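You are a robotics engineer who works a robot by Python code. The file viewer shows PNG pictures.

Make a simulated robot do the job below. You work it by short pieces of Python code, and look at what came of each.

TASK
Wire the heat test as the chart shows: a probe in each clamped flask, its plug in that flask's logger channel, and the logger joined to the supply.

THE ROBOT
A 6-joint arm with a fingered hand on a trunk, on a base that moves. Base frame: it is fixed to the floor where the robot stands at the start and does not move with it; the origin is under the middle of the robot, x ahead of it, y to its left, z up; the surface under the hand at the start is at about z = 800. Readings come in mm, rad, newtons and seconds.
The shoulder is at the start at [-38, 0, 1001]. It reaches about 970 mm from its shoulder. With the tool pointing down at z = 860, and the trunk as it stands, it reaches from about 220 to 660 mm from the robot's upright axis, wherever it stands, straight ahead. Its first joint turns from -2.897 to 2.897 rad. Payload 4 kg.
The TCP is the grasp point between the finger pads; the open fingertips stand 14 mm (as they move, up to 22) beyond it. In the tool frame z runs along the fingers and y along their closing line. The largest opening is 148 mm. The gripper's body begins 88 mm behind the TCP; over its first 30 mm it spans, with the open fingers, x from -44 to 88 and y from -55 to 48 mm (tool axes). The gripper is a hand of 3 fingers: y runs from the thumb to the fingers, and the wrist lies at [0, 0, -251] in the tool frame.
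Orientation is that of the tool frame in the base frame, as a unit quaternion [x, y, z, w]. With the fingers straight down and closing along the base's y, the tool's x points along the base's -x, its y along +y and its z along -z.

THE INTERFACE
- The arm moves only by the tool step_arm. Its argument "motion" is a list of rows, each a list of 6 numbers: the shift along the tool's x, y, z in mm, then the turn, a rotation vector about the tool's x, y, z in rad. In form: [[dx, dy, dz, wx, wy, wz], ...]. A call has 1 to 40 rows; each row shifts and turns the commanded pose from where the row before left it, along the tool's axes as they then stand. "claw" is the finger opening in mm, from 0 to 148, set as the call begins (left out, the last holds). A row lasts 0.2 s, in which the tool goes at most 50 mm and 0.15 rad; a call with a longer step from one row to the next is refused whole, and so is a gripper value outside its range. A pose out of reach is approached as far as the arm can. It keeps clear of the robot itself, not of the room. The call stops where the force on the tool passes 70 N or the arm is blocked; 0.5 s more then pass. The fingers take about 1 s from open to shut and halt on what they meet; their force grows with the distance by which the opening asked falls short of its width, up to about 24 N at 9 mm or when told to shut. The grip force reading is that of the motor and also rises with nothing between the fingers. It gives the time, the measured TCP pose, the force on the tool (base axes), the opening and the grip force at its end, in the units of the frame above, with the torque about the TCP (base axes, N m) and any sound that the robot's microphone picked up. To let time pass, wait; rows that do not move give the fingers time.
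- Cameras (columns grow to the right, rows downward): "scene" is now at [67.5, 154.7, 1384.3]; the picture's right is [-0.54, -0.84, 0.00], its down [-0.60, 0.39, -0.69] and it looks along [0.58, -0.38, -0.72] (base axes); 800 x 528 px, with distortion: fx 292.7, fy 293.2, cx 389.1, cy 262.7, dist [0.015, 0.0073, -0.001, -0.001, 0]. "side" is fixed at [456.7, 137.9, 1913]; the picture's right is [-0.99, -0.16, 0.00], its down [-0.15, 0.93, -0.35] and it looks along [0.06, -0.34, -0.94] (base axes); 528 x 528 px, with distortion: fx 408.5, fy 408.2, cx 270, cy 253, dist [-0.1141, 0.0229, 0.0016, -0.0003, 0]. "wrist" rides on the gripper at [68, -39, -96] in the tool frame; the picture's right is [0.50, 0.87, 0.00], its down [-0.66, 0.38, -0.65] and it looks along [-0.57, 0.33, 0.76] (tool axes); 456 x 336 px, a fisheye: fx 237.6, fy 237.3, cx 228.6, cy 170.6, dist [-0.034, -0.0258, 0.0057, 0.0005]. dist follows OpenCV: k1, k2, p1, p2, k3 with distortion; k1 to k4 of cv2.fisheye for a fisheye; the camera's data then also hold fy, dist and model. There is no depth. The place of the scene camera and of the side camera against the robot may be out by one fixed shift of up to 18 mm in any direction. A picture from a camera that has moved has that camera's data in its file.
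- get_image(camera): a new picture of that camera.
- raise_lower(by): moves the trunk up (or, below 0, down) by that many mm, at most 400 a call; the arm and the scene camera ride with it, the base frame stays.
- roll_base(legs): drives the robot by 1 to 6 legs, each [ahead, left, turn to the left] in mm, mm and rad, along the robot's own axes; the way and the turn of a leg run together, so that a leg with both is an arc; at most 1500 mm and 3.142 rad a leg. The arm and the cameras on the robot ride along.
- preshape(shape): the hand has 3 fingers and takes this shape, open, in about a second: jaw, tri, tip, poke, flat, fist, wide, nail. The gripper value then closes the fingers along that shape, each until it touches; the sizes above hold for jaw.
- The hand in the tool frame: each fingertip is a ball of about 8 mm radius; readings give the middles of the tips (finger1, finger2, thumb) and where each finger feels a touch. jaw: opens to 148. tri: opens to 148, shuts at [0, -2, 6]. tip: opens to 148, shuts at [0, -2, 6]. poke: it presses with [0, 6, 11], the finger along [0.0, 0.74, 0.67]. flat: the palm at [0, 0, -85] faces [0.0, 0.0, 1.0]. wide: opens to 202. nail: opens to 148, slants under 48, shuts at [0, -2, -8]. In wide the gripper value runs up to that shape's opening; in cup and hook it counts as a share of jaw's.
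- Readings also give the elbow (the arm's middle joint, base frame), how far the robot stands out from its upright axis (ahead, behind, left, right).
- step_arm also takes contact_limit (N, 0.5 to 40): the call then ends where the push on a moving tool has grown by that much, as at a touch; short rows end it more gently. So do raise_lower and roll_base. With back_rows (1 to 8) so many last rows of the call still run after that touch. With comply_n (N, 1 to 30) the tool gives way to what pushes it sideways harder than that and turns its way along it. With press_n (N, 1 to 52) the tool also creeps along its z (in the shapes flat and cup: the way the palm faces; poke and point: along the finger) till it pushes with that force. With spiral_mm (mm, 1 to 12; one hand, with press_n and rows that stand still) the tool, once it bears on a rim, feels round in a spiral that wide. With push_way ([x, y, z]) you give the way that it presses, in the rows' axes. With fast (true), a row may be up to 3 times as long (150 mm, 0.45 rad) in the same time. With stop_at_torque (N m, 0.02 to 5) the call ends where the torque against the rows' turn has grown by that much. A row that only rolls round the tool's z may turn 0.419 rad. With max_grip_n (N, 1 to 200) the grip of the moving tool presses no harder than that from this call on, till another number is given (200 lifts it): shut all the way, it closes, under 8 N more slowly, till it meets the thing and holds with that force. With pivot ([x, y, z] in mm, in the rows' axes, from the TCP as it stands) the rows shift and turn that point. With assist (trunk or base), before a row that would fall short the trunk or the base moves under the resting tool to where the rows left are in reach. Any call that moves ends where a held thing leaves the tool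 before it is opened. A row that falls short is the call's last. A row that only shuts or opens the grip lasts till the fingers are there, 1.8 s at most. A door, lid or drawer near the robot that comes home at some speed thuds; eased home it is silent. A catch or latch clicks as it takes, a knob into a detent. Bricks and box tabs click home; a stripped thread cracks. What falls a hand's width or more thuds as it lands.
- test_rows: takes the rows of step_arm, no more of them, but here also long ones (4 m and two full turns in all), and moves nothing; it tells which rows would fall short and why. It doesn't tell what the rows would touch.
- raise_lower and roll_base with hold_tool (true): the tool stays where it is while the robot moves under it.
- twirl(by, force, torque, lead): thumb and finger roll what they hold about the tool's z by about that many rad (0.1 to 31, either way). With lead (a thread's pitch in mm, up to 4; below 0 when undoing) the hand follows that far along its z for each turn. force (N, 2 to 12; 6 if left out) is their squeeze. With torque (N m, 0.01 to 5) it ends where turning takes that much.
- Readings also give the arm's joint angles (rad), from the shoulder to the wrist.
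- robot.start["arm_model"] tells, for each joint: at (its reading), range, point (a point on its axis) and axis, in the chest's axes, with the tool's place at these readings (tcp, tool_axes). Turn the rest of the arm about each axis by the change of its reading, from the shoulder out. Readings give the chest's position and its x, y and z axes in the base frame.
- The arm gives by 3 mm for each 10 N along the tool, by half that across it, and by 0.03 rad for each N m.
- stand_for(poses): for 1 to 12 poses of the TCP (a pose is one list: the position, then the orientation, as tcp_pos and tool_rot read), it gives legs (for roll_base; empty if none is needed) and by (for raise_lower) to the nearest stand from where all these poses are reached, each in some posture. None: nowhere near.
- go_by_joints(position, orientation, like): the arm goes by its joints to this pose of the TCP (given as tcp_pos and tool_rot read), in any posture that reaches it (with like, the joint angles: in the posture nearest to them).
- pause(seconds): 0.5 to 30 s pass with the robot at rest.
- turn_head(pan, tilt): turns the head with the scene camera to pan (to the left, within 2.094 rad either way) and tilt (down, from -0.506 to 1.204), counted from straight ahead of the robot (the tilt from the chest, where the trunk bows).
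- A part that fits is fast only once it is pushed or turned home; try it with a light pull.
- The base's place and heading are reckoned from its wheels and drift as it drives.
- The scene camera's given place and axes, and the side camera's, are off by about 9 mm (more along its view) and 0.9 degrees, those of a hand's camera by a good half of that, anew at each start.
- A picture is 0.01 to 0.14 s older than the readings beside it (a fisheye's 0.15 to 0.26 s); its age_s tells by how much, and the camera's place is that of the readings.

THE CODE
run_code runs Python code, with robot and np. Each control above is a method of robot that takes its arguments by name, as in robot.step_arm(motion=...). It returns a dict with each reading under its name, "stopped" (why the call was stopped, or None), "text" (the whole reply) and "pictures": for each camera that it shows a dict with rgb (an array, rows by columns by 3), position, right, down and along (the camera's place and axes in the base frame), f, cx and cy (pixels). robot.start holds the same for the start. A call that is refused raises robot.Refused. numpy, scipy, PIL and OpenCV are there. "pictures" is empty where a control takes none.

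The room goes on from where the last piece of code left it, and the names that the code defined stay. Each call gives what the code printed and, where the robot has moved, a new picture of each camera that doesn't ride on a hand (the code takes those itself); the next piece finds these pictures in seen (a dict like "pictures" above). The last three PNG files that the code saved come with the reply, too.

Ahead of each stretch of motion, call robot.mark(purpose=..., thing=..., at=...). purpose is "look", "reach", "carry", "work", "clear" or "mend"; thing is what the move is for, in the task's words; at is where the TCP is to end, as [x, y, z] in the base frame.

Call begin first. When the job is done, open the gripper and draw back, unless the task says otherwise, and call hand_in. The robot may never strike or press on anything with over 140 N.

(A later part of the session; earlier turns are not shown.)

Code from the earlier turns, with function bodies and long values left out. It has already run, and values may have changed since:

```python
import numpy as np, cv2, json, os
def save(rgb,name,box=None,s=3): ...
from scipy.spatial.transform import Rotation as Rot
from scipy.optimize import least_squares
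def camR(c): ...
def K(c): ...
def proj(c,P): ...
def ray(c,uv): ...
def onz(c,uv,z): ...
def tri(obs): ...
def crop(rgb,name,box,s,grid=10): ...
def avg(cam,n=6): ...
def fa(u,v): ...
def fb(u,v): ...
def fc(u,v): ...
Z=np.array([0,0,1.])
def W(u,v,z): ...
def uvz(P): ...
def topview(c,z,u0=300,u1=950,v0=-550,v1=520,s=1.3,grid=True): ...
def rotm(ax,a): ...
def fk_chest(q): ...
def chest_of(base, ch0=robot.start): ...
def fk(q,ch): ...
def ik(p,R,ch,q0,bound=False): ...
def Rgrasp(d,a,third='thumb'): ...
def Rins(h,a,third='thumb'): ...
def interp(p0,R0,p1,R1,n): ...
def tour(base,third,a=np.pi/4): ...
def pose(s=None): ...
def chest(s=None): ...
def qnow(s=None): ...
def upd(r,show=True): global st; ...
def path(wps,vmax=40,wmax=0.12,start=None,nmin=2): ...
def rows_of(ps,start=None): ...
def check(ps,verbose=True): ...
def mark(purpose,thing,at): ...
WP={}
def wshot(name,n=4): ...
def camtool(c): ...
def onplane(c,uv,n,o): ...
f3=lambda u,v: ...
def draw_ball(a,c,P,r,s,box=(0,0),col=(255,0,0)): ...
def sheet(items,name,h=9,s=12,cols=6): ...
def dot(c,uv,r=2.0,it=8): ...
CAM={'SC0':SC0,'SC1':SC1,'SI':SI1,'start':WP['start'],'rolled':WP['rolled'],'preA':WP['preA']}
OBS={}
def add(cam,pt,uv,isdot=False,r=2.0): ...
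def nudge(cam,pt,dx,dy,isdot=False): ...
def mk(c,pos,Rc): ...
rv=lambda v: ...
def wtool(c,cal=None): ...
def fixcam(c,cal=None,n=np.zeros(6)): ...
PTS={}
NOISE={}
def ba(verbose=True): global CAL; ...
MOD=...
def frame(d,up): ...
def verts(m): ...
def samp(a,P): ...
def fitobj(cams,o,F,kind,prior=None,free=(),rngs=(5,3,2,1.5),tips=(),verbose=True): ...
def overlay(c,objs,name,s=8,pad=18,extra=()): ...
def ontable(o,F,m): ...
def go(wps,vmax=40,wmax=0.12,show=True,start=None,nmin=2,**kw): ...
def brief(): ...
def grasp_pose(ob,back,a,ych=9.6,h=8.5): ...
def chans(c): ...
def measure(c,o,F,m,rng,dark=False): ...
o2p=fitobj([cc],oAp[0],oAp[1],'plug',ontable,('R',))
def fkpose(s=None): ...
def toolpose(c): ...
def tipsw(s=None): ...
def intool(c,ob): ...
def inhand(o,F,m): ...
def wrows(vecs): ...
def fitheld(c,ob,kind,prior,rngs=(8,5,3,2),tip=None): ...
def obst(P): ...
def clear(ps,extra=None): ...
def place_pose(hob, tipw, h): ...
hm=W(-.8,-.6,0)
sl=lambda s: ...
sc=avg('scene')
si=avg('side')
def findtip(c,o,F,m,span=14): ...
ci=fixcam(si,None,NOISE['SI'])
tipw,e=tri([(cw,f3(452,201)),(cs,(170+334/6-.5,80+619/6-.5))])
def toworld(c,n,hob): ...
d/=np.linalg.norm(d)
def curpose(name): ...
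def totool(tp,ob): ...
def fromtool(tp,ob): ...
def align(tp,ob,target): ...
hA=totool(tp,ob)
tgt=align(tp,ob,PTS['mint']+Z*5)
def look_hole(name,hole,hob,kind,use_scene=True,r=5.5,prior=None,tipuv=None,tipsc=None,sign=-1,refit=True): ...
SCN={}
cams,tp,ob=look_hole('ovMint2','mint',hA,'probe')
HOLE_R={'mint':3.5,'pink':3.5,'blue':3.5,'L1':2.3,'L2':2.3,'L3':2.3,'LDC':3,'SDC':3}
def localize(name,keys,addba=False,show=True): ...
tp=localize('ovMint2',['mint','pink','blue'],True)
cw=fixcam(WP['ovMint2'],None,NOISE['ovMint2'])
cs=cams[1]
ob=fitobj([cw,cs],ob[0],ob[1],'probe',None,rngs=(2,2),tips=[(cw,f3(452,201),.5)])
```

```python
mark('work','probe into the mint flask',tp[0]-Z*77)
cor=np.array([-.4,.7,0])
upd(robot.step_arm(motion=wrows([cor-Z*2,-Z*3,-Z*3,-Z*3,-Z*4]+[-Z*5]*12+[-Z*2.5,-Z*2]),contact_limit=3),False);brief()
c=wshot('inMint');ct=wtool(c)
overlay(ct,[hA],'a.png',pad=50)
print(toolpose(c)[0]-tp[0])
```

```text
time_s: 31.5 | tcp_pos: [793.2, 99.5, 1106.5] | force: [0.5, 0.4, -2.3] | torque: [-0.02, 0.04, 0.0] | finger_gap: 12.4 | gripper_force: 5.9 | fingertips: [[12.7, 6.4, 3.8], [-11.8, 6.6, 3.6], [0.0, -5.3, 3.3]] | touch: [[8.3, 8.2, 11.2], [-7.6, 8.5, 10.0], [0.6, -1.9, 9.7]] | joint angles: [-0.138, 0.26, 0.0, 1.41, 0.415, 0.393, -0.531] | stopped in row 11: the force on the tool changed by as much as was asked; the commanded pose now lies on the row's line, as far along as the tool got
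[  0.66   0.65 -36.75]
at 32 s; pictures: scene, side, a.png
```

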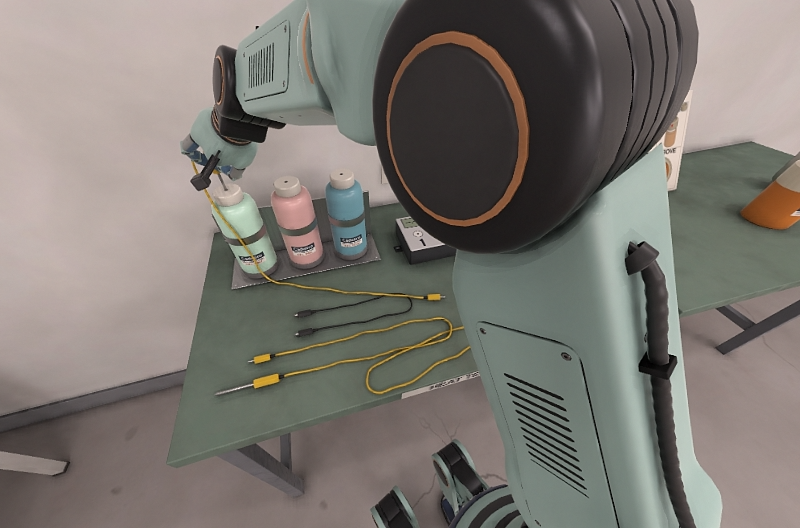

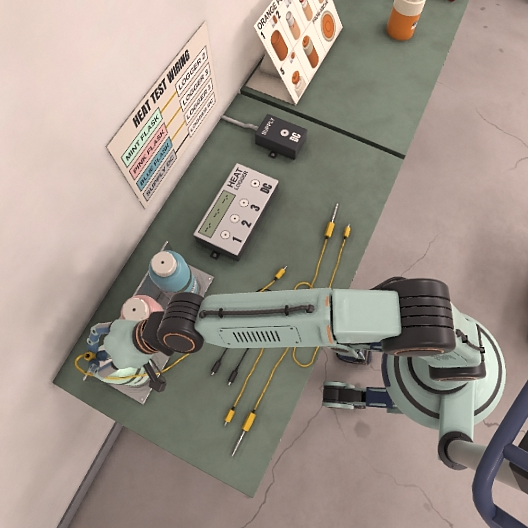

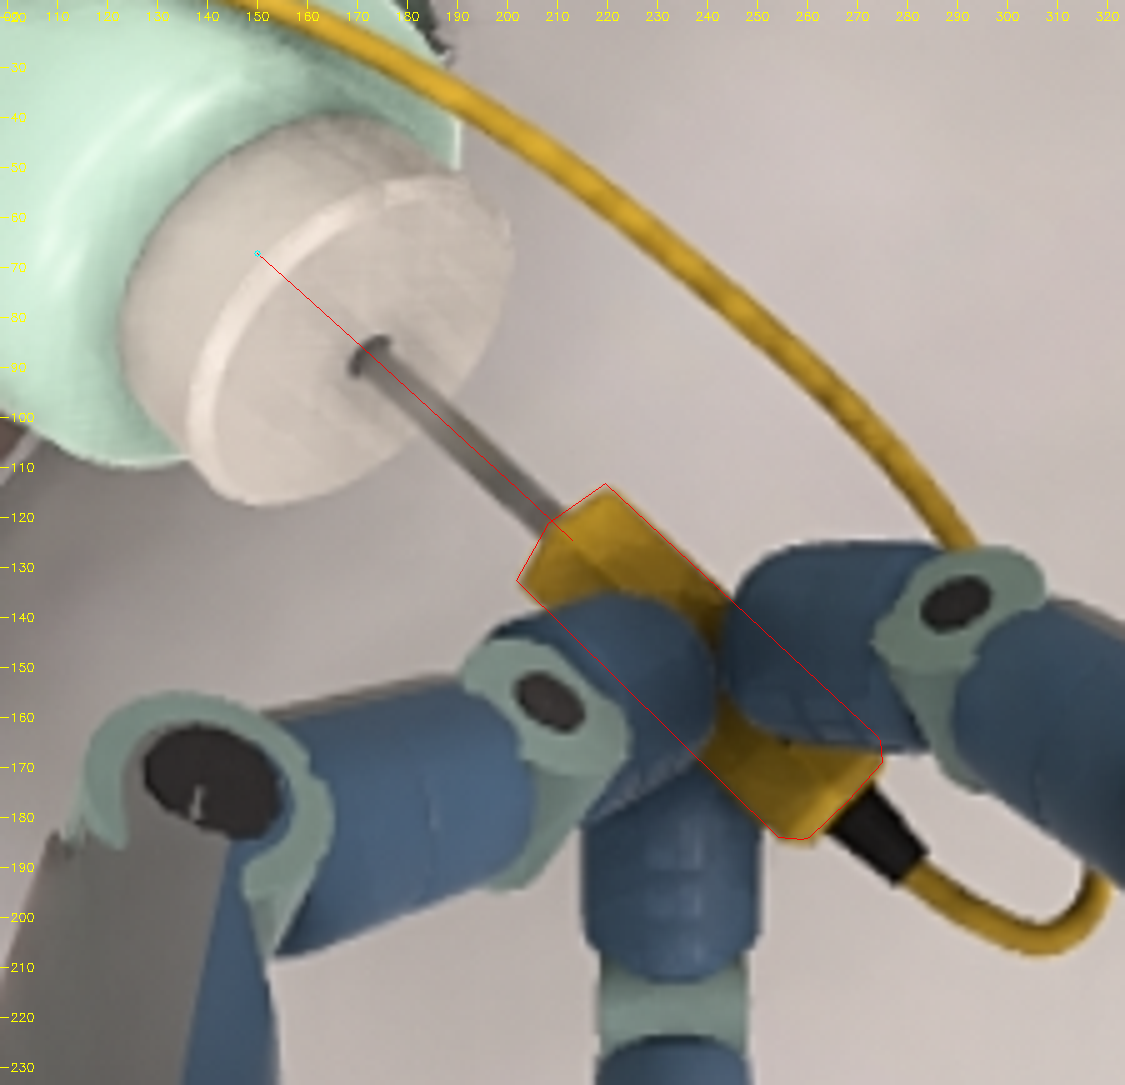

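```python
upd(robot.step_arm(motion=wrows([-Z*3]+[-Z*4]*8+[-Z*3,-Z*2,-Z*2]),contact_limit=7),False);brief()
c=wshot('inMint2');ct=wtool(c)
overlay(ct,[hA],'a.png',pad=50)
print(toolpose(c)[0]-tp[0])
```

```text
time_s: 34.0 | tcp_pos: [791.7, 98.7, 1076.6] | force: [0.9, -0.3, -0.7] | torque: [0.0, 0.04, -0.01] | finger_gap: 12.5 | gripper_force: 6.1 | fingertips: [[11.3, 5.2, 3.4], [-11.0, 5.0, 3.0], [0.3, -5.5, 2.5]] | touch: [[5.3, 4.8, 6.5], [-5.2, 4.5, 4.9], -] | joint angles: [-0.134, 0.276, 0.0, 1.477, 0.527, 0.316, -0.651] | stopped in row 10: the held thing left the tool; the commanded pose is now the measured one
[  0.2   -0.15 -67.16]
at 34 s; pictures: scene, side, a.png
```

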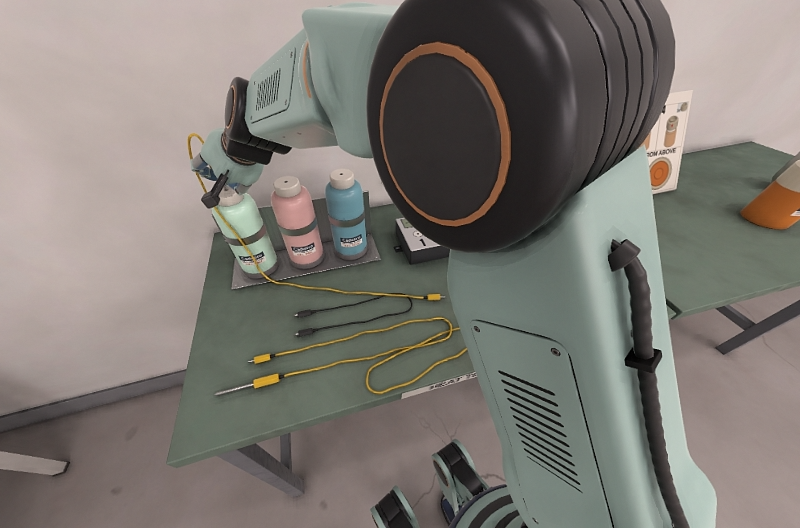

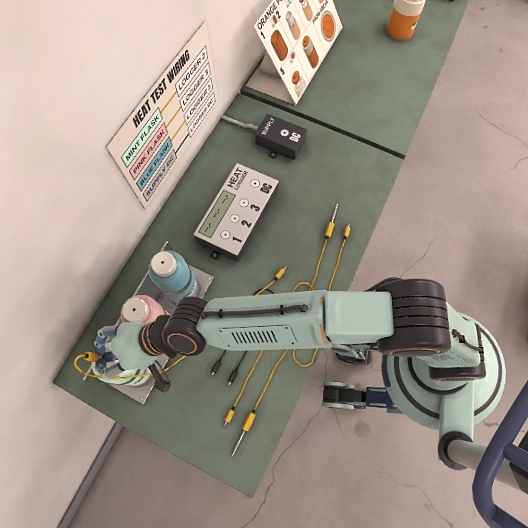

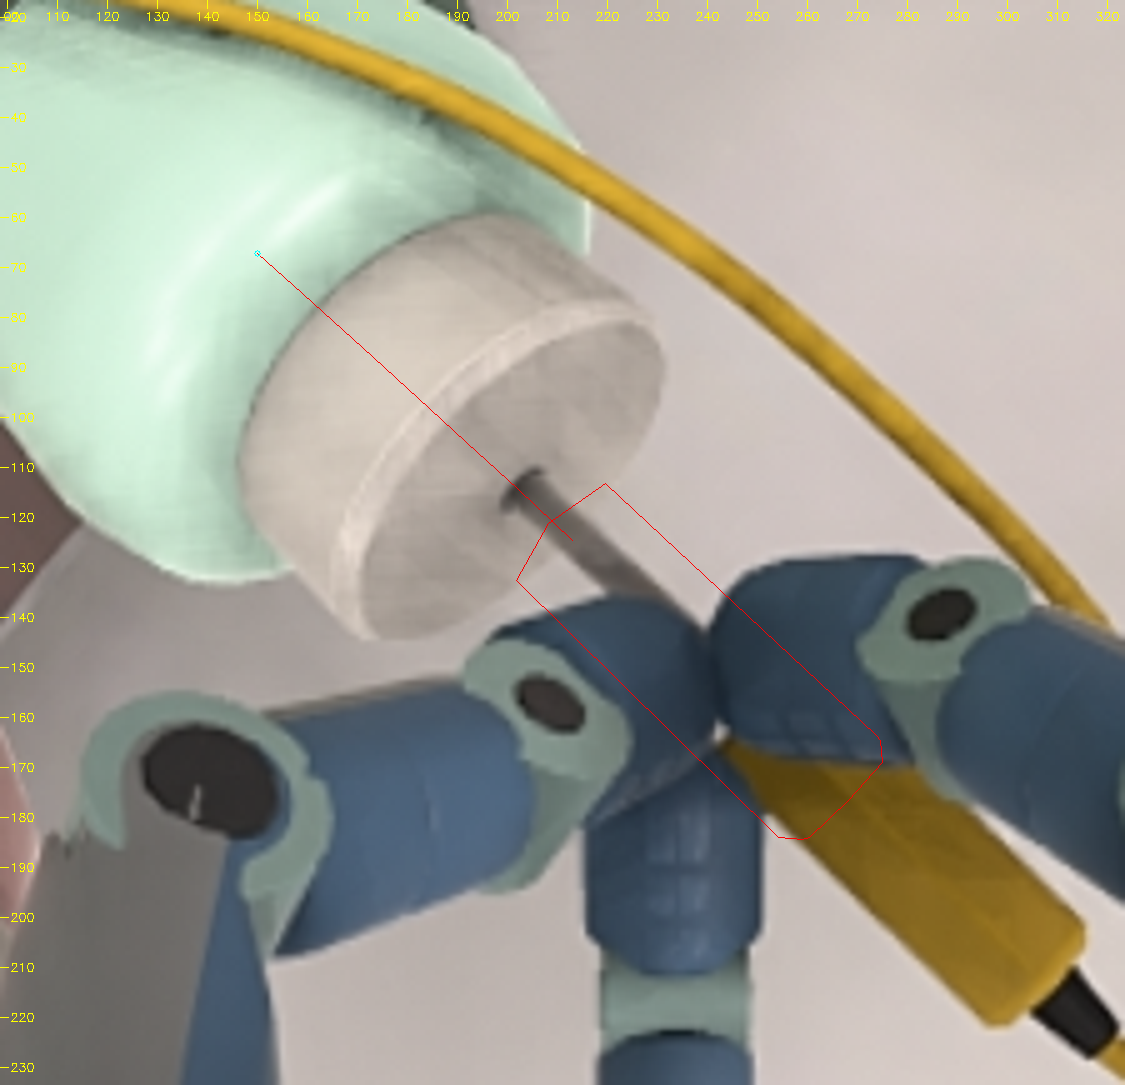

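```python
tp=localize('inMint2',['pink','blue'])
cw=fixcam(WP['inMint2'],None,NOISE['inMint2']);cw['pin']=False
def inhole(H,sg=.5): return lambda o,F,m:[*((o+F[:,0]*(o[2]-H[2]))[:2]-H[:2])/sg,F[0,0]/.015,F[1,0]/.015]
ob=fromtool(tp,hA);ob=(np.r_[PTS['mint'][:2],1074.],ob[1],ob[2])
ob=fitobj([cw],ob[0],ob[1],'probe',inhole(PTS['mint']),rngs=(8,5,3,2));print('face above cap',ob[0][2]-PTS['mint'][2])
overlay(cw,[ob],'b.png')
hdir=ob[1][:,2].copy();hdir[2]=0;hdir/=np.linalg.norm(hdir);print(uvz(hdir),uvz(hm))
Rg=Rins(hm,np.radians(55));C=np.r_[PTS['mint'][:2],ob[0][2]+28]
pg=C-Rg@np.array([0,0,5.5])
mid=(tp[0]+Z*12,tp[1])
ps=path([mid,(pg,Rg)],10,.07,start=tp);check(ps);print(pg-tp[0])
```

```text
loc [-4.06 -3.47 -7.21 -2.56  1.11  1.95] res [-3.4 -1.5  4.   1.2]
probe n [34] rms 1.40 o [ 808.13  100.4  1070.57] d [   1.2   -1.2 -100. ] up [-0.88 -0.47 -0.  ] {}
face above cap 34.64331602440484
[-0.7  -0.72  0.  ] [-0.8 -0.6  0. ]
rows 9 qend [-0.17  0.49  0.88  0.09  0.98 -0.22] err 0.000 margin [2.7  1.57 0.85 2.3  1.03 2.3 ] min|q5| 0.32 maxdq [0.01 0.05 0.12 0.14 0.12 0.14]
[18.15  7.57 34.19]
at 34 s; pictures: b.png
```

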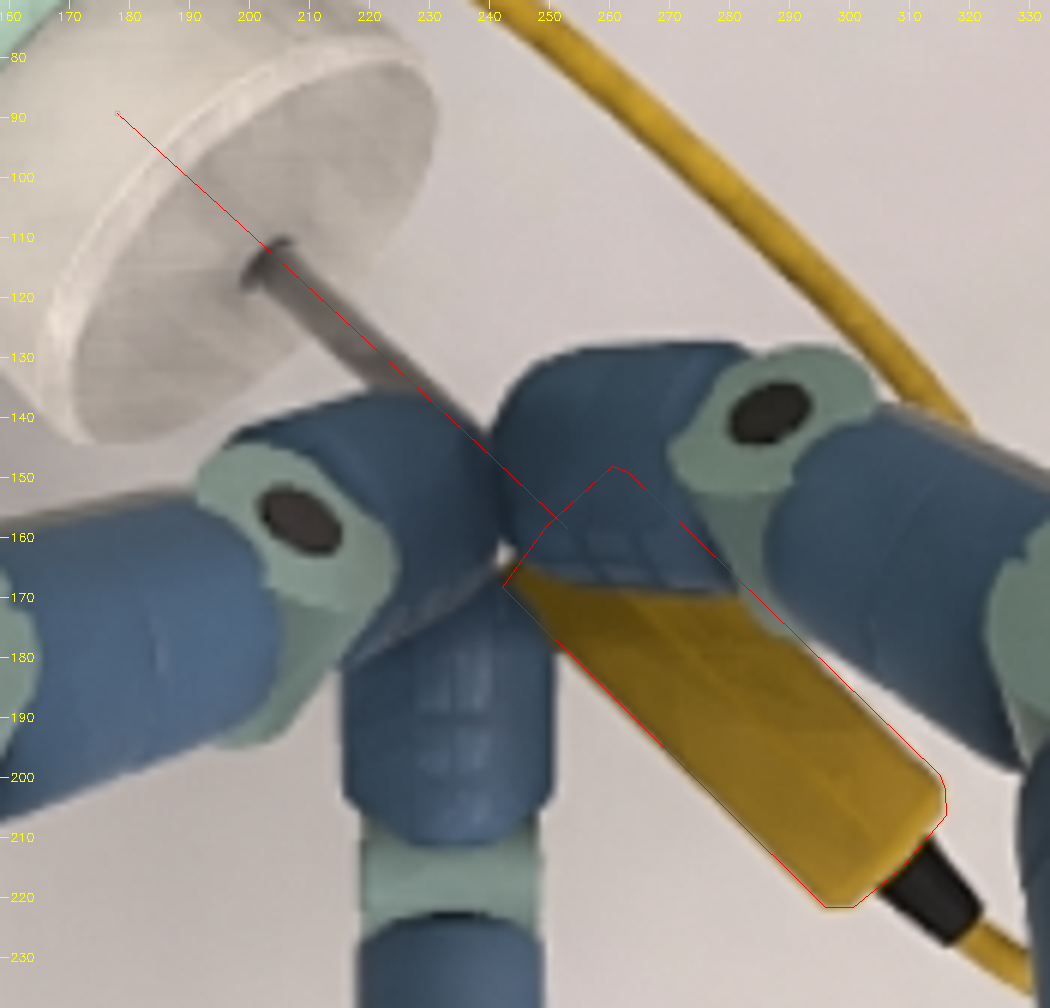

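```python
NOISE['inMint2']=np.zeros(6);tp=curpose('inMint2')
cw=fixcam(WP['inMint2']);cw['pin']=False
ob=fitobj([cw],np.r_[PTS['mint'][:2],1076.],ob[1],'probe',inhole(PTS['mint']),rngs=(8,5,3,2));print('face above cap',ob[0][2]-PTS['mint'][2])
zface=ob[0][2]
Rg=Rins(hm,np.radians(55));C=np.r_[PTS['mint'][:2],zface+28]
pg=C-Rg@np.array([0,0,5.5])
mark('mend','probe in the mint flask',pg)
go([(tp[0]+Z*10,tp[1]),(pg,Rg)],10,.07,start=tp,claw=38)
c=wshot('reMint');cw=fixcam(c);cw['pinsign']=-1
ob2=fitobj([cw],ob[0],ob[1],'probe',inhole(PTS['mint'],1),rngs=(6,4,3,2));print('face above cap',ob2[0][2]-PTS['mint'][2])
overlay(cw,[ob2],'a.png',pad=60)
h=intool(c,ob2);print(h[0]-h[1][:,0]*28,h[1][:,0])
```

```text
probe n [55] rms 1.10 o [ 809.4   104.34 1077.52] d [   0.4   -1.5 -100. ] up [-0.79 -0.61  0.01] {}
face above cap 41.589922160141896
time_s: 36.4 | tcp_pos: [805.7, 104.0, 1110.8] | force: [-0.3, -0.3, 0.1] | torque: [0.0, 0.0, 0.0] | finger_gap: 37.2 | gripper_force: 0.1 | fingertips: [[22.8, 13.3, 5.2], [-22.5, 14.1, 6.1], [-0.5, -26.8, 6.3]] | joint angles: [-0.169, 0.489, 0.0, 0.855, 0.086, 1.004, -0.211]
  off [-0.91  1.57  0.78] [-0.24 -0.04  0.01]
probe n [68] rms 0.60 o [ 809.97  102.3  1076.59] d [  -0.9   -1.8 -100. ] up [-0.94 -0.34  0.01] {}
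face above cap 40.6617596892022
[-1.5  -0.09  7.3 ] [-0.01 -0.59  0.81]
at 36 s; pictures: scene, side, a.png
```

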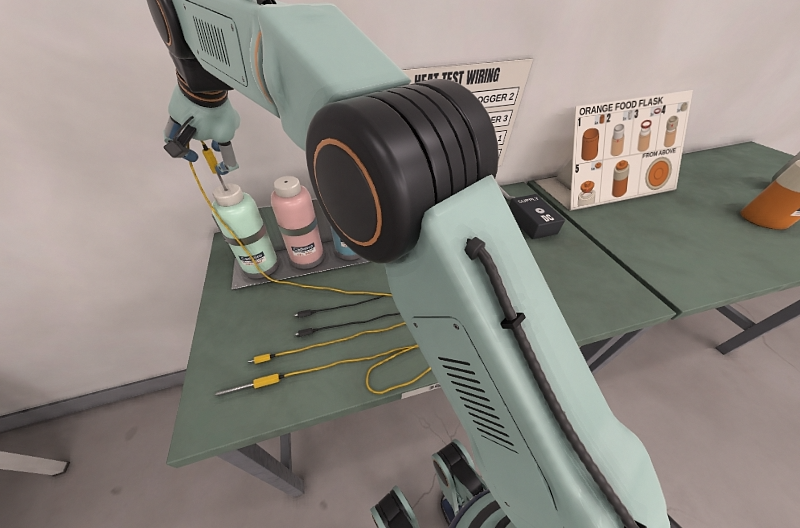

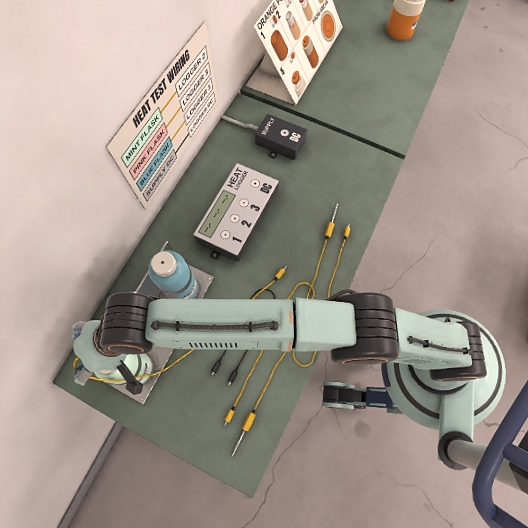

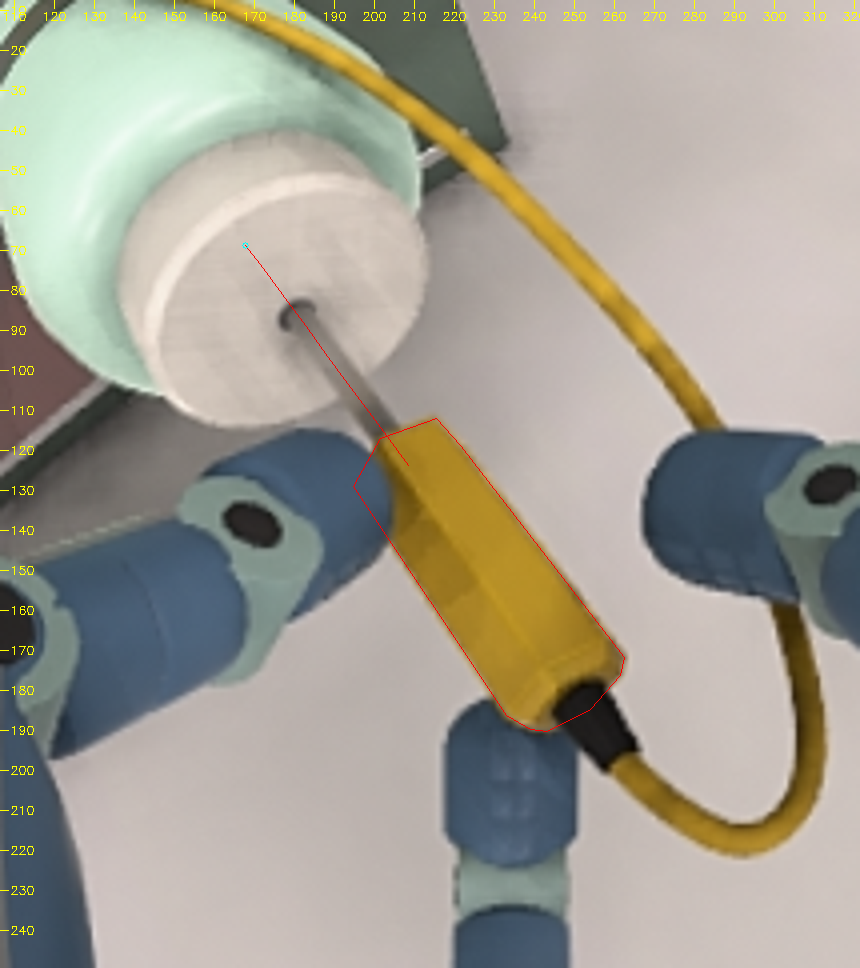

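```python
mark('work','probe into the mint flask',pose()[0]-Z*40)
upd(robot.step_arm(motion=[[-1.2,1.0,0,0,0,0],[0]*6,[0]*6],claw=0,max_grip_n=18),False);brief()
c=wshot('reMint2');cw=fixcam(c);cw['pinsign']=-1;z0=toolpose(c)[0]
save(c['rgb'],'b.png',(120,20,340,250),4)
upd(robot.step_arm(motion=wrows([-Z*2]*6),contact_limit=10),False);brief()
c=wshot('reMint3');cw=fixcam(c);cw['pinsign']=-1;print(toolpose(c)[0]-z0)
ob3=fitobj([cw],ob2[0],ob2[1],'probe',inhole(PTS['mint'],1),rngs=(10,6,4,3,2));print('face above cap',ob3[0][2]-PTS['mint'][2])
overlay(cw,[ob3],'a.png',pad=50)
```

```text
time_s: 37.4 | tcp_pos: [807.6, 101.8, 1111.6] | force: [-0.5, -0.3, 0.8] | mean force: [-0.75, -0.52, 0.15] | torque: [-0.02, -0.01, 0.02] | finger_gap: 18.1 | gripper_force: 0.1 | fingertips: [[13.2, 8.0, 7.1], [-13.5, 7.5, 5.2], [0.3, -21.5, 7.1]] | touch: [[7.2, 5.0, 5.2], -, [0.8, -15.5, 10.4]] | joint angles: [-0.168, 0.496, 0.0, 0.843, 0.086, 1.009, -0.213]
time_s: 39.2 | tcp_pos: [807.0, 101.3, 1102.7] | force: [-0.9, 0.6, 3.4] | torque: [-0.05, 0.12, 0.06] | finger_gap: 17.1 | gripper_force: 17.6 | fingertips: [[9.3, 6.7, 6.3], [-10.0, 5.8, 4.7], [0.3, -17.1, 4.5]] | touch: [[5.4, 5.7, 3.3], [-4.9, 3.5, 4.4], [0.0, -13.9, 8.1]] | joint angles: [-0.168, 0.487, 0.0, 0.883, 0.089, 0.976, -0.218]
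[-0.65 -0.96 -8.84]
probe n [47] rms 1.44 o [ 816.58  100.29 1064.7 ] d [   0.3    1.4 -100. ] up [-0.92 -0.39 -0.01] {}
face above cap 28.77105430015922
at 39 s; pictures: scene, side, b.png, a.png
```

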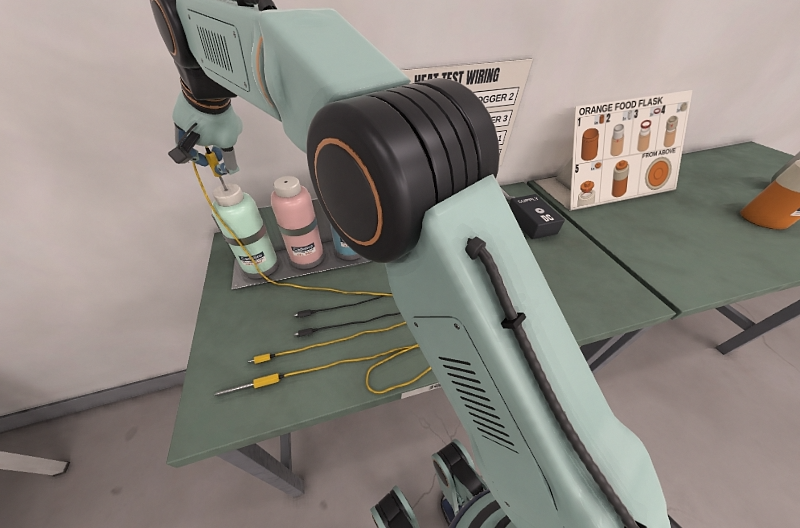

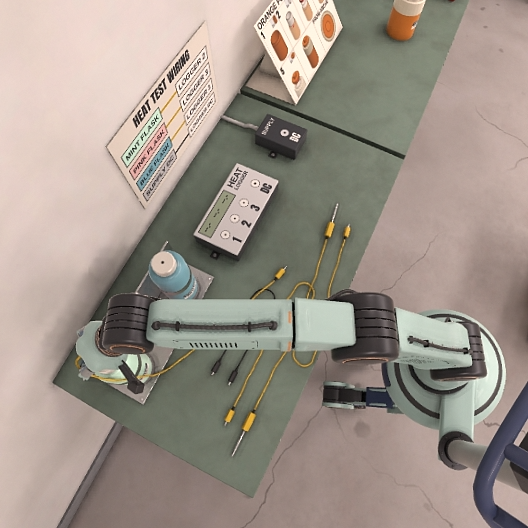

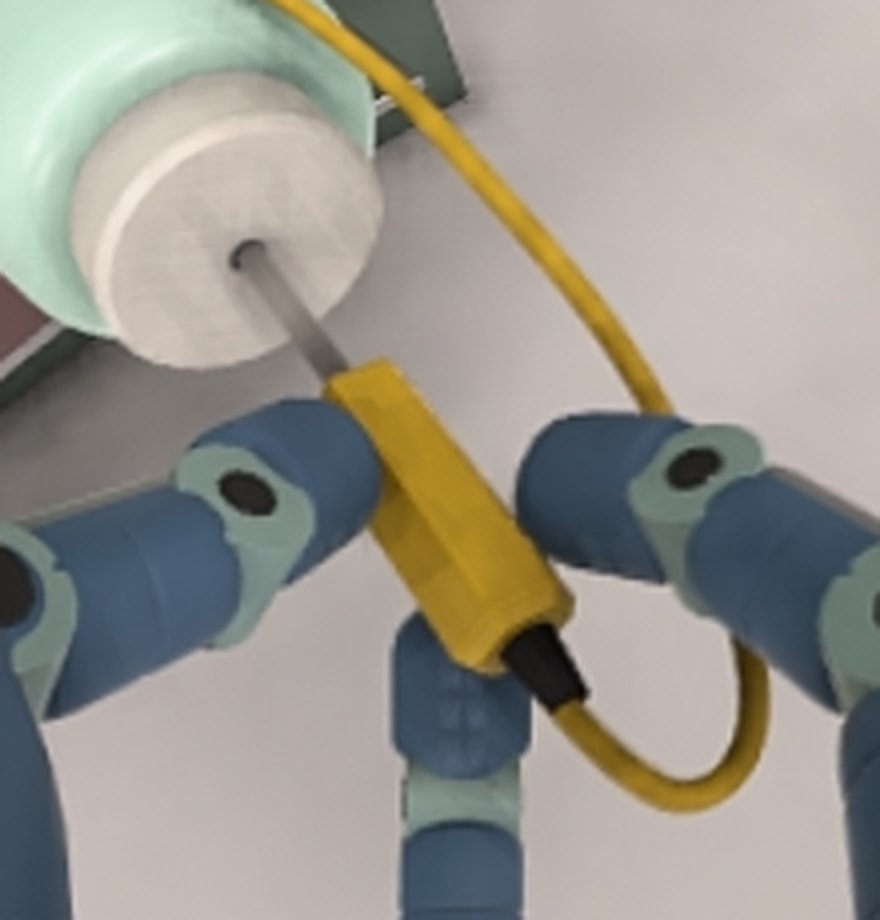

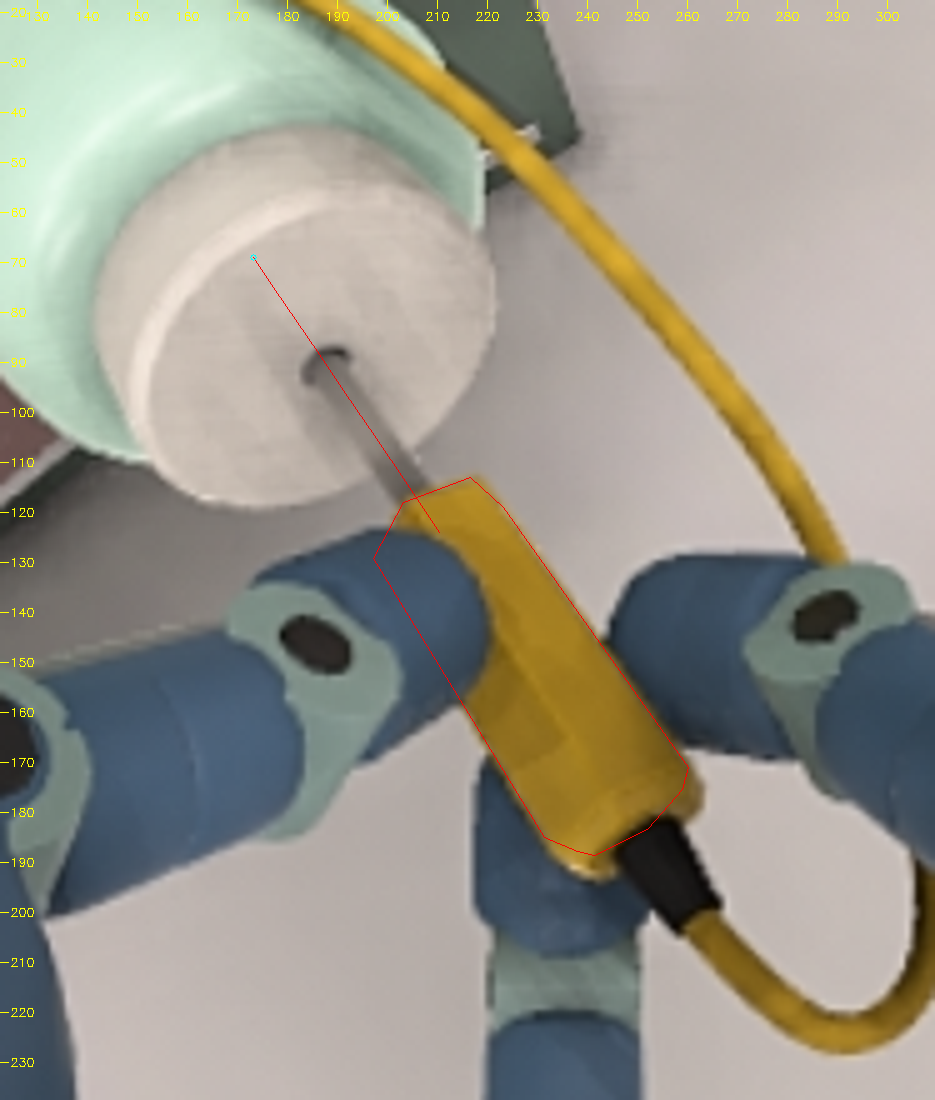

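```python
upd(robot.step_arm(motion=wrows([-Z*4]*7+[-Z*3,-Z*2,-Z*2,-Z*2,-Z*2]),contact_limit=9),False);brief()
c=wshot('reMint4');cw=fixcam(c);cw['pin']=False;print(toolpose(c)[0]-z0)
ob4=fitobj([cw],PTS['mint']+Z*1,ob2[1],'probe',inhole(PTS['mint'],1),rngs=(6,4,3,2));print('face above cap',ob4[0][2]-PTS['mint'][2])
overlay(cw,[ob4],'a.png',pad=50)
```

```text
time_s: 41.8 | tcp_pos: [805.8, 102.8, 1066.5] | force: [-1.5, 0.8, 11.3] | torque: [0.02, 0.09, -0.01] | finger_gap: 17.1 | gripper_force: 18.4 | fingertips: [[9.7, 8.9, 6.5], [-9.5, 7.4, 5.3], [0.5, -17.1, 4.3]] | touch: [[6.7, 6.8, 4.2], [-5.3, 5.5, 3.9], [-0.3, -13.0, 6.6]] | joint angles: [-0.164, 0.476, 0.0, 1.007, 0.099, 0.862, -0.234] | heard: snap
[ -1.66  -0.11 -44.7 ]
probe n [35] rms 0.36 o [ 810.13  102.89 1034.61] d [   0.1    1.1 -100. ] up [-0.95 -0.3  -0.  ] {}
face above cap -1.3179767268175056
at 42 s; pictures: scene, side, a.png
```

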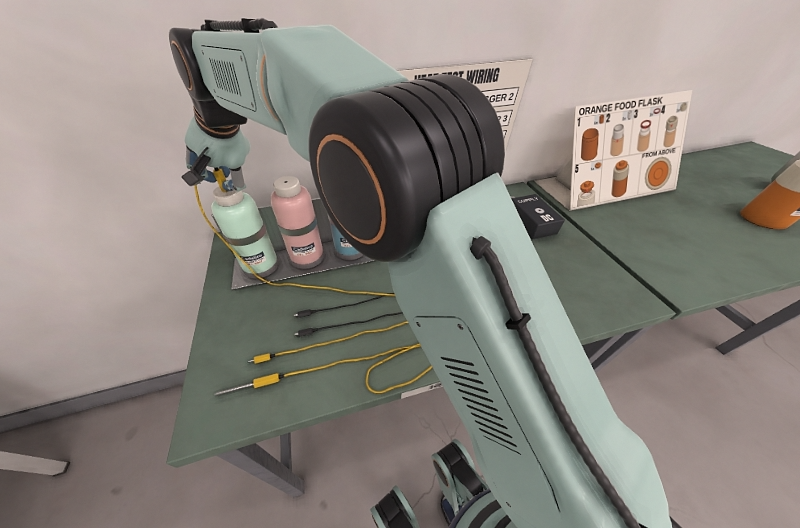

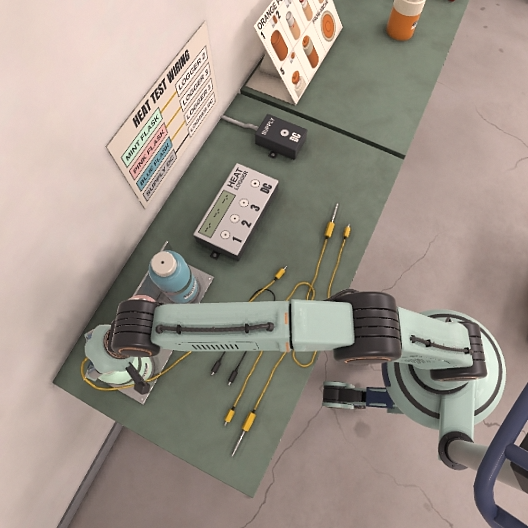

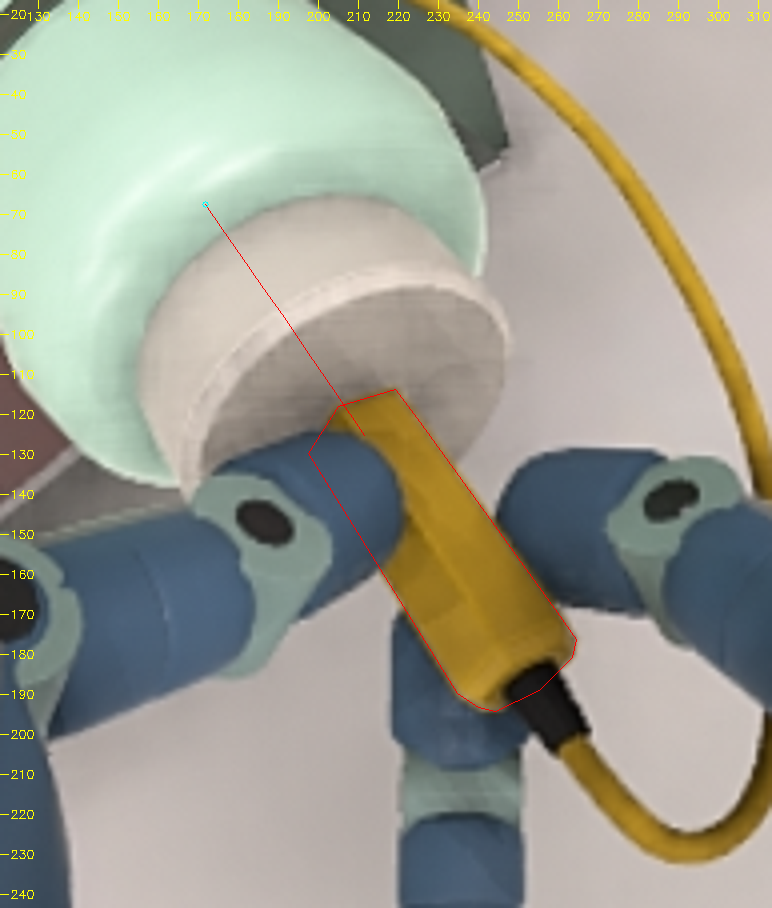

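```python
tp=curpose('reMint4');p0,R0=tp
gp,gR=grasp_pose(o2p,20,55,ych=8.2,h=8.5);dP=o2p[1][:,0]
pre=gp+Z*42-dP*10
sl=lambda s:R0@Rot.from_rotvec(Rot.from_matrix(R0.T@gR).as_rotvec()*s).as_matrix()
w_clear=[(p0+Z*4,R0),(p0+Z*35+hm*55,R0)]
wps=[(W(590,190,1060),sl(.45)),(W(540,0,920),sl(.95)),(pre,gR)]
ps=path(w_clear+wps,40,.12,start=tp);check(ps);clear(ps[3:]);clear([(gp,gR)])
mark('clear','probe in the mint flask',w_clear[-1][0])
upd(robot.step_arm(motion=wrows([Z*1.5,Z*1.5]),claw=38),False);brief()
p0=p0+Z*3
go([(p0+Z*30+hm*55,R0)],vmax=22,start=(p0,R0))
c=wshot('offMint');save(c['rgb'],'b.png',(100,0,360,260),3)
mark('reach','plug of the mint flask probe',gp)
go(wps,40,.12,claw=24)
c=wshot('preAp');cc=fixcam(c)
o3p=fitobj([cc],o2p[0],o2p[1],'plug',ontable,rngs=(10,6,3,2))
overlay(cc,[o3p],'a.png',pad=80)
```

```text
rows 20 qend [-0.02  0.54  1.73 -0.79  1.39 -0.57] err 0.000 margin [2.69 1.52 0.83 2.07 0.41 2.35] min|q5| 0.83 maxdq [0.03 0.12 0.17 0.07 0.11 0.04]
clear {'palm': (68, 'table', 16), 'cuff': (81, 'blue', 14), 'wrist': (67, 'pink', 14), 'cam': (131, 'table', 16), 'k1': (53, 'table', 16), 'k2': (53, 'table', 16), 'kt': (112, 'table', 16)}
clear {'palm': (26, 'table', 0), 'cuff': (74, 'table', 0), 'wrist': (71, 'blue', 0), 'cam': (89, 'table', 0), 'k1': (11, 'table', 0), 'k2': (11, 'table', 0), 'kt': (70, 'table', 0)}
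time_s: 42.7 | tcp_pos: [807.1, 102.3, 1062.6] | force: [0.7, 0.0, 2.6] | torque: [-0.04, 0.02, -0.01] | finger_gap: 40.4 | gripper_force: 0.1 | fingertips: [[20.3, 14.4, 4.5], [-21.3, 13.1, 5.5], [-0.7, -27.4, 5.3]] | touch: [-, -, [0.6, -28.1, 14.4]] | joint angles: [-0.164, 0.48, 0.0, 1.007, 0.099, 0.86, -0.234]
time_s: 44.1 | tcp_pos: [755.5, 84.6, 1094.7] | force: [-0.1, 0.3, 1.6] | torque: [-0.03, 0.06, -0.01] | finger_gap: 38.1 | gripper_force: 0.0 | fingertips: [[24.1, 13.8, 6.4], [-22.9, 14.2, 6.4], [0.1, -28.2, 5.6]] | joint angles: [-0.147, 0.295, 0.0, 1.232, 0.12, 0.822, -0.265]
  off [ 1.6   0.43 -4.56] [ 0.    0.05 -0.17]
time_s: 48.2 | tcp_pos: [486.6, -202.4, 859.1] | force: [-0.6, 0.5, 0.2] | torque: [-0.03, -0.02, 0.0] | finger_gap: 23.2 | gripper_force: 0.1 | fingertips: [[16.9, 9.6, 5.5], [-17.2, 10.2, 5.4], [-0.2, -20.2, 5.4]] | joint angles: [-0.019, 0.543, 0.0, 1.733, -0.792, 1.384, -0.565]
  off [ 0.29 -1.81 -1.87] [ 0.14 -0.12 -0.04]
plug n [4] rms 0.19 o [ 468.68 -232.99  806.58] d [-75.7 -65.4  -0. ] up [-0. -0.  1.] {}
at 48 s; pictures: scene, side, b.png, a.png
```

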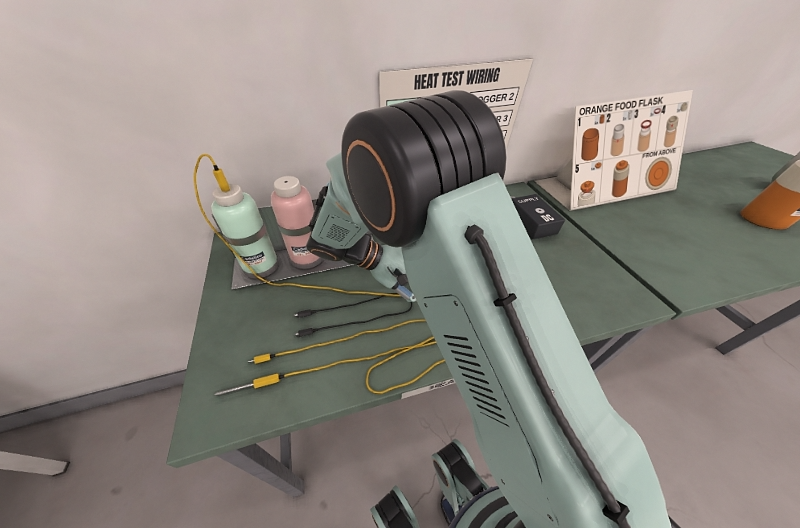

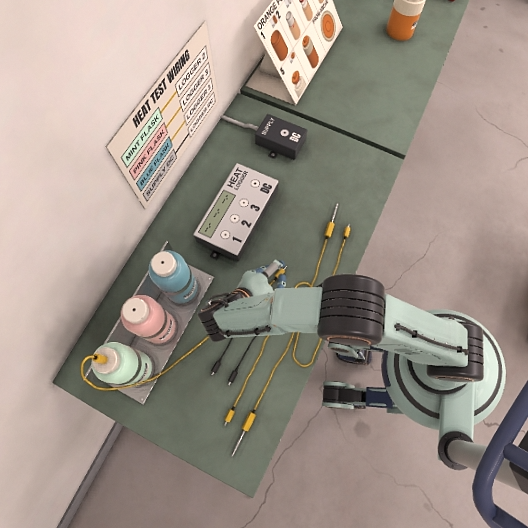

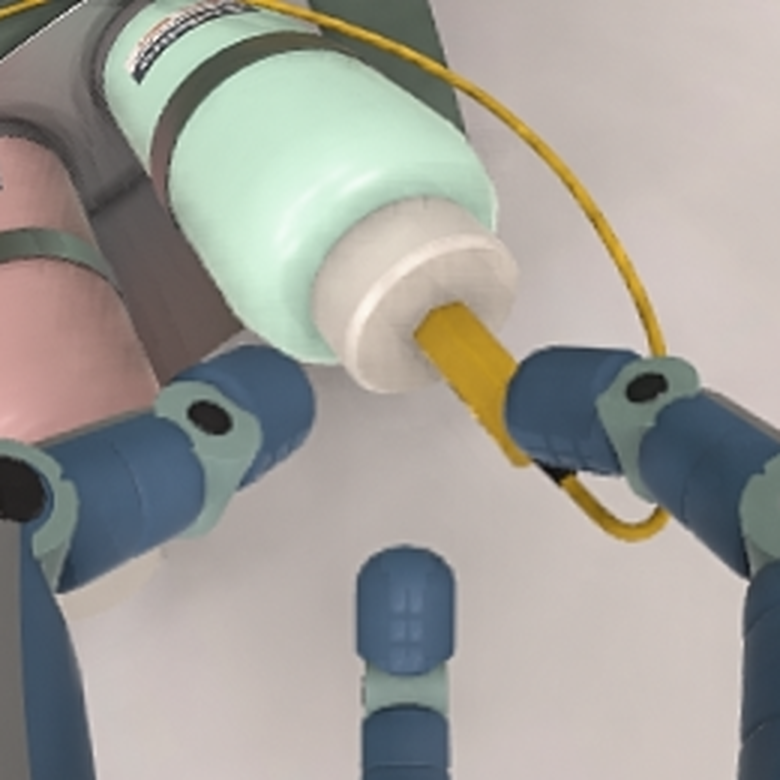

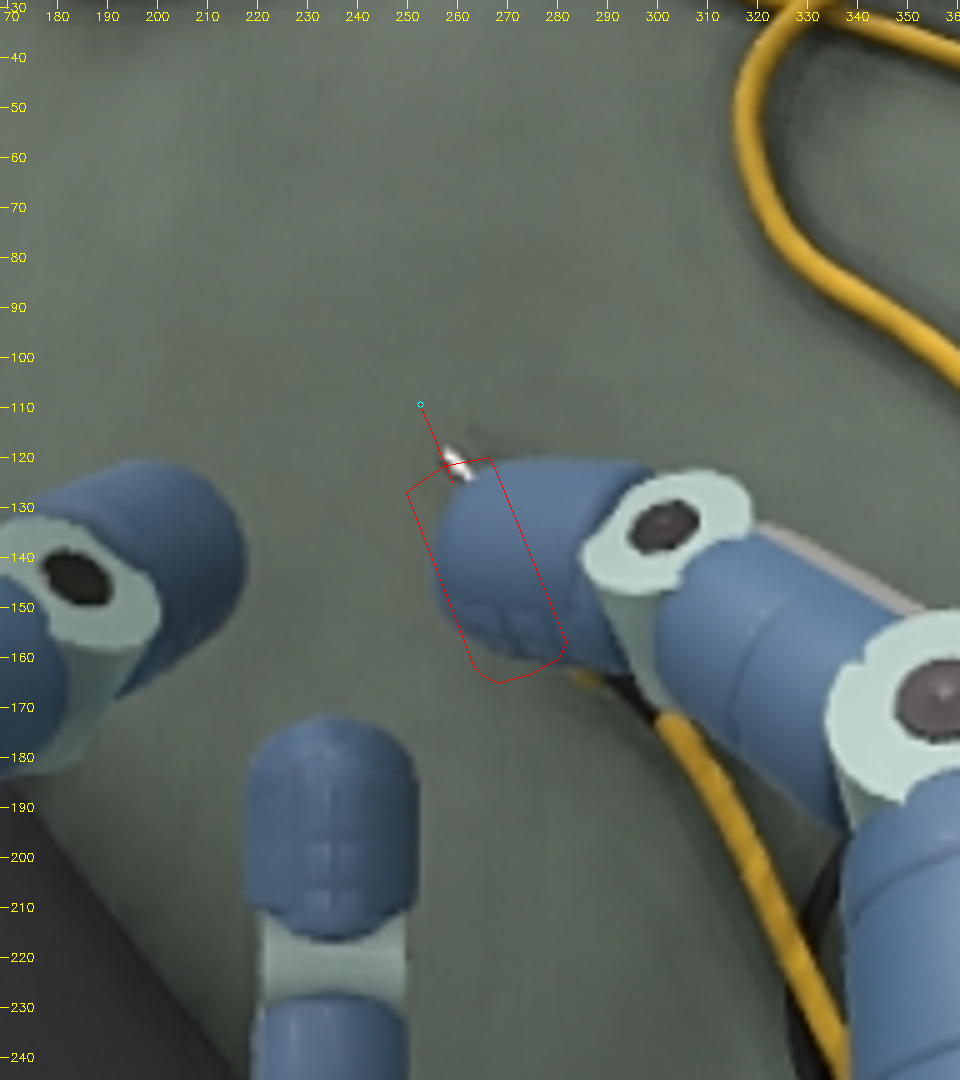

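```python
a=onz(cc,(257.2,118.2),806.6);b=onz(cc,(301,172),806.6)
print(a,o2p[0]+o2p[1][:,0]*14,b,o2p[0]-o2p[1][:,0]*42,(a-b)/np.linalg.norm(a-b),o2p[1][:,0])
overlay(cc,[o2p],'a.png',pad=40,extra=[o2p[0]-o2p[1][:,0]*42])
```

```text
[ 464.01 -235.9   806.6 ] [ 463.65 -239.02  806.43] [ 491.18 -190.43  806.6 ] [ 492.09 -190.78  806.55] [-0.51 -0.86  0.  ] [-0.51 -0.86 -0.  ]
at 48 s; pictures: a.png
```

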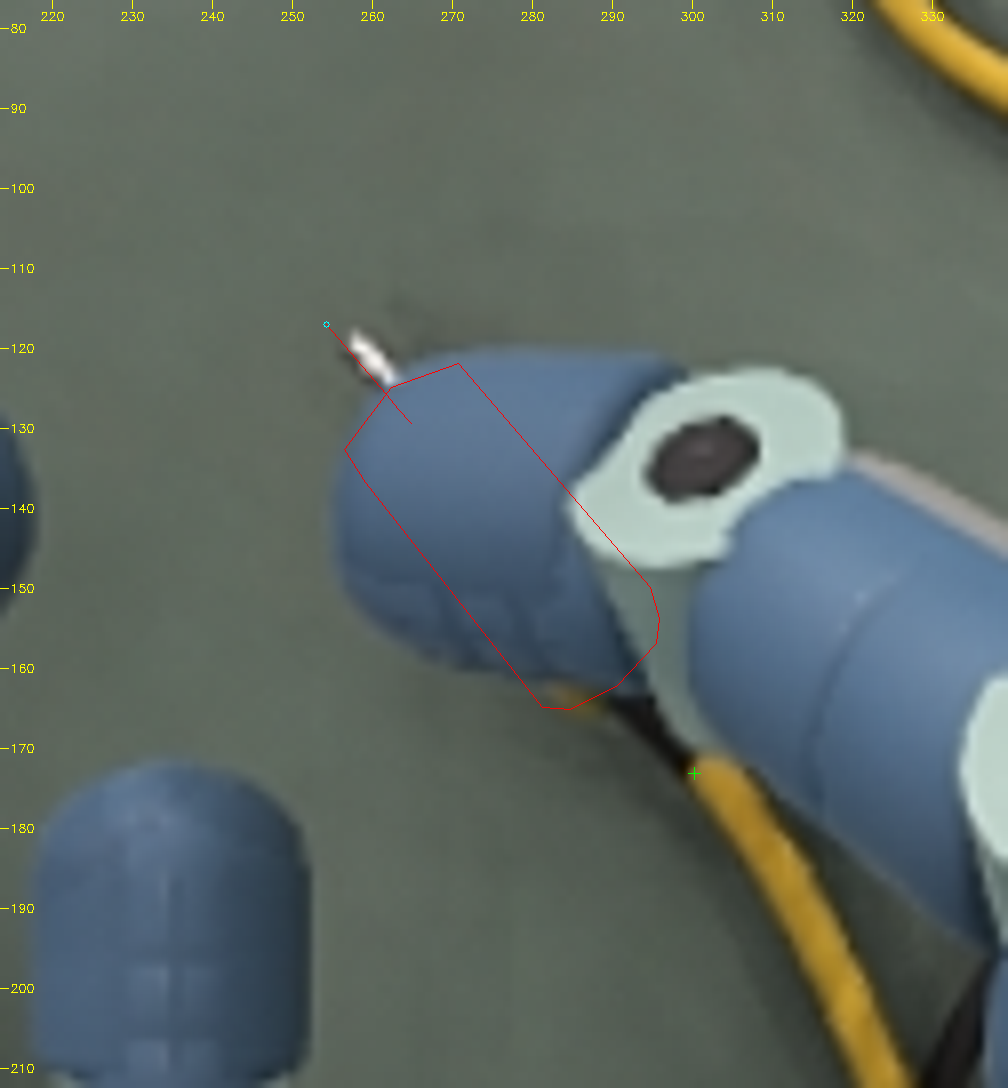

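```python
o3p=(o2p[0]+np.array([-.5,1.4,0]),o2p[1],MOD['plug'])
gp,gR=grasp_pose(o3p,20,55,ych=8.2,h=8.5);print(gp)
tp=curpose('preAp')
go([(gp+Z*10,gR)],vmax=14,start=tp)
c=wshot('hovAp');cc=fixcam(c)
o4p=fitobj([cc],o3p[0],o3p[1],'plug',ontable,rngs=(5,3,2))
gp,gR=grasp_pose(o4p,20,55,ych=8.2,h=8.5);tp=curpose('hovAp');print(gp-tp[0])
overlay(cc,[o4p],'a.png',pad=60)
```

```text
[ 480.73 -207.8   818.95]
time_s: 49.7 | tcp_pos: [479.9, -206.8, 830.3] | force: [-0.5, 0.0, -0.4] | torque: [-0.03, 0.0, 0.0] | finger_gap: 23.2 | gripper_force: 0.0 | fingertips: [[16.9, 9.6, 5.5], [-17.2, 10.2, 5.4], [-0.2, -20.2, 5.4]] | joint angles: [-0.01, 0.593, 0.0, 1.752, -0.806, 1.34, -0.525]
  off [-0.83  1.    1.35] [ 0.05  0.54 -0.09]
plug n [36] rms 0.96 o [ 472.28 -223.98  806.55] d [-50.3 -86.4   0.1] up [-0.  0.  1.] {}
[  2.24   0.13 -10.64]
at 50 s; pictures: scene, side, a.png
```

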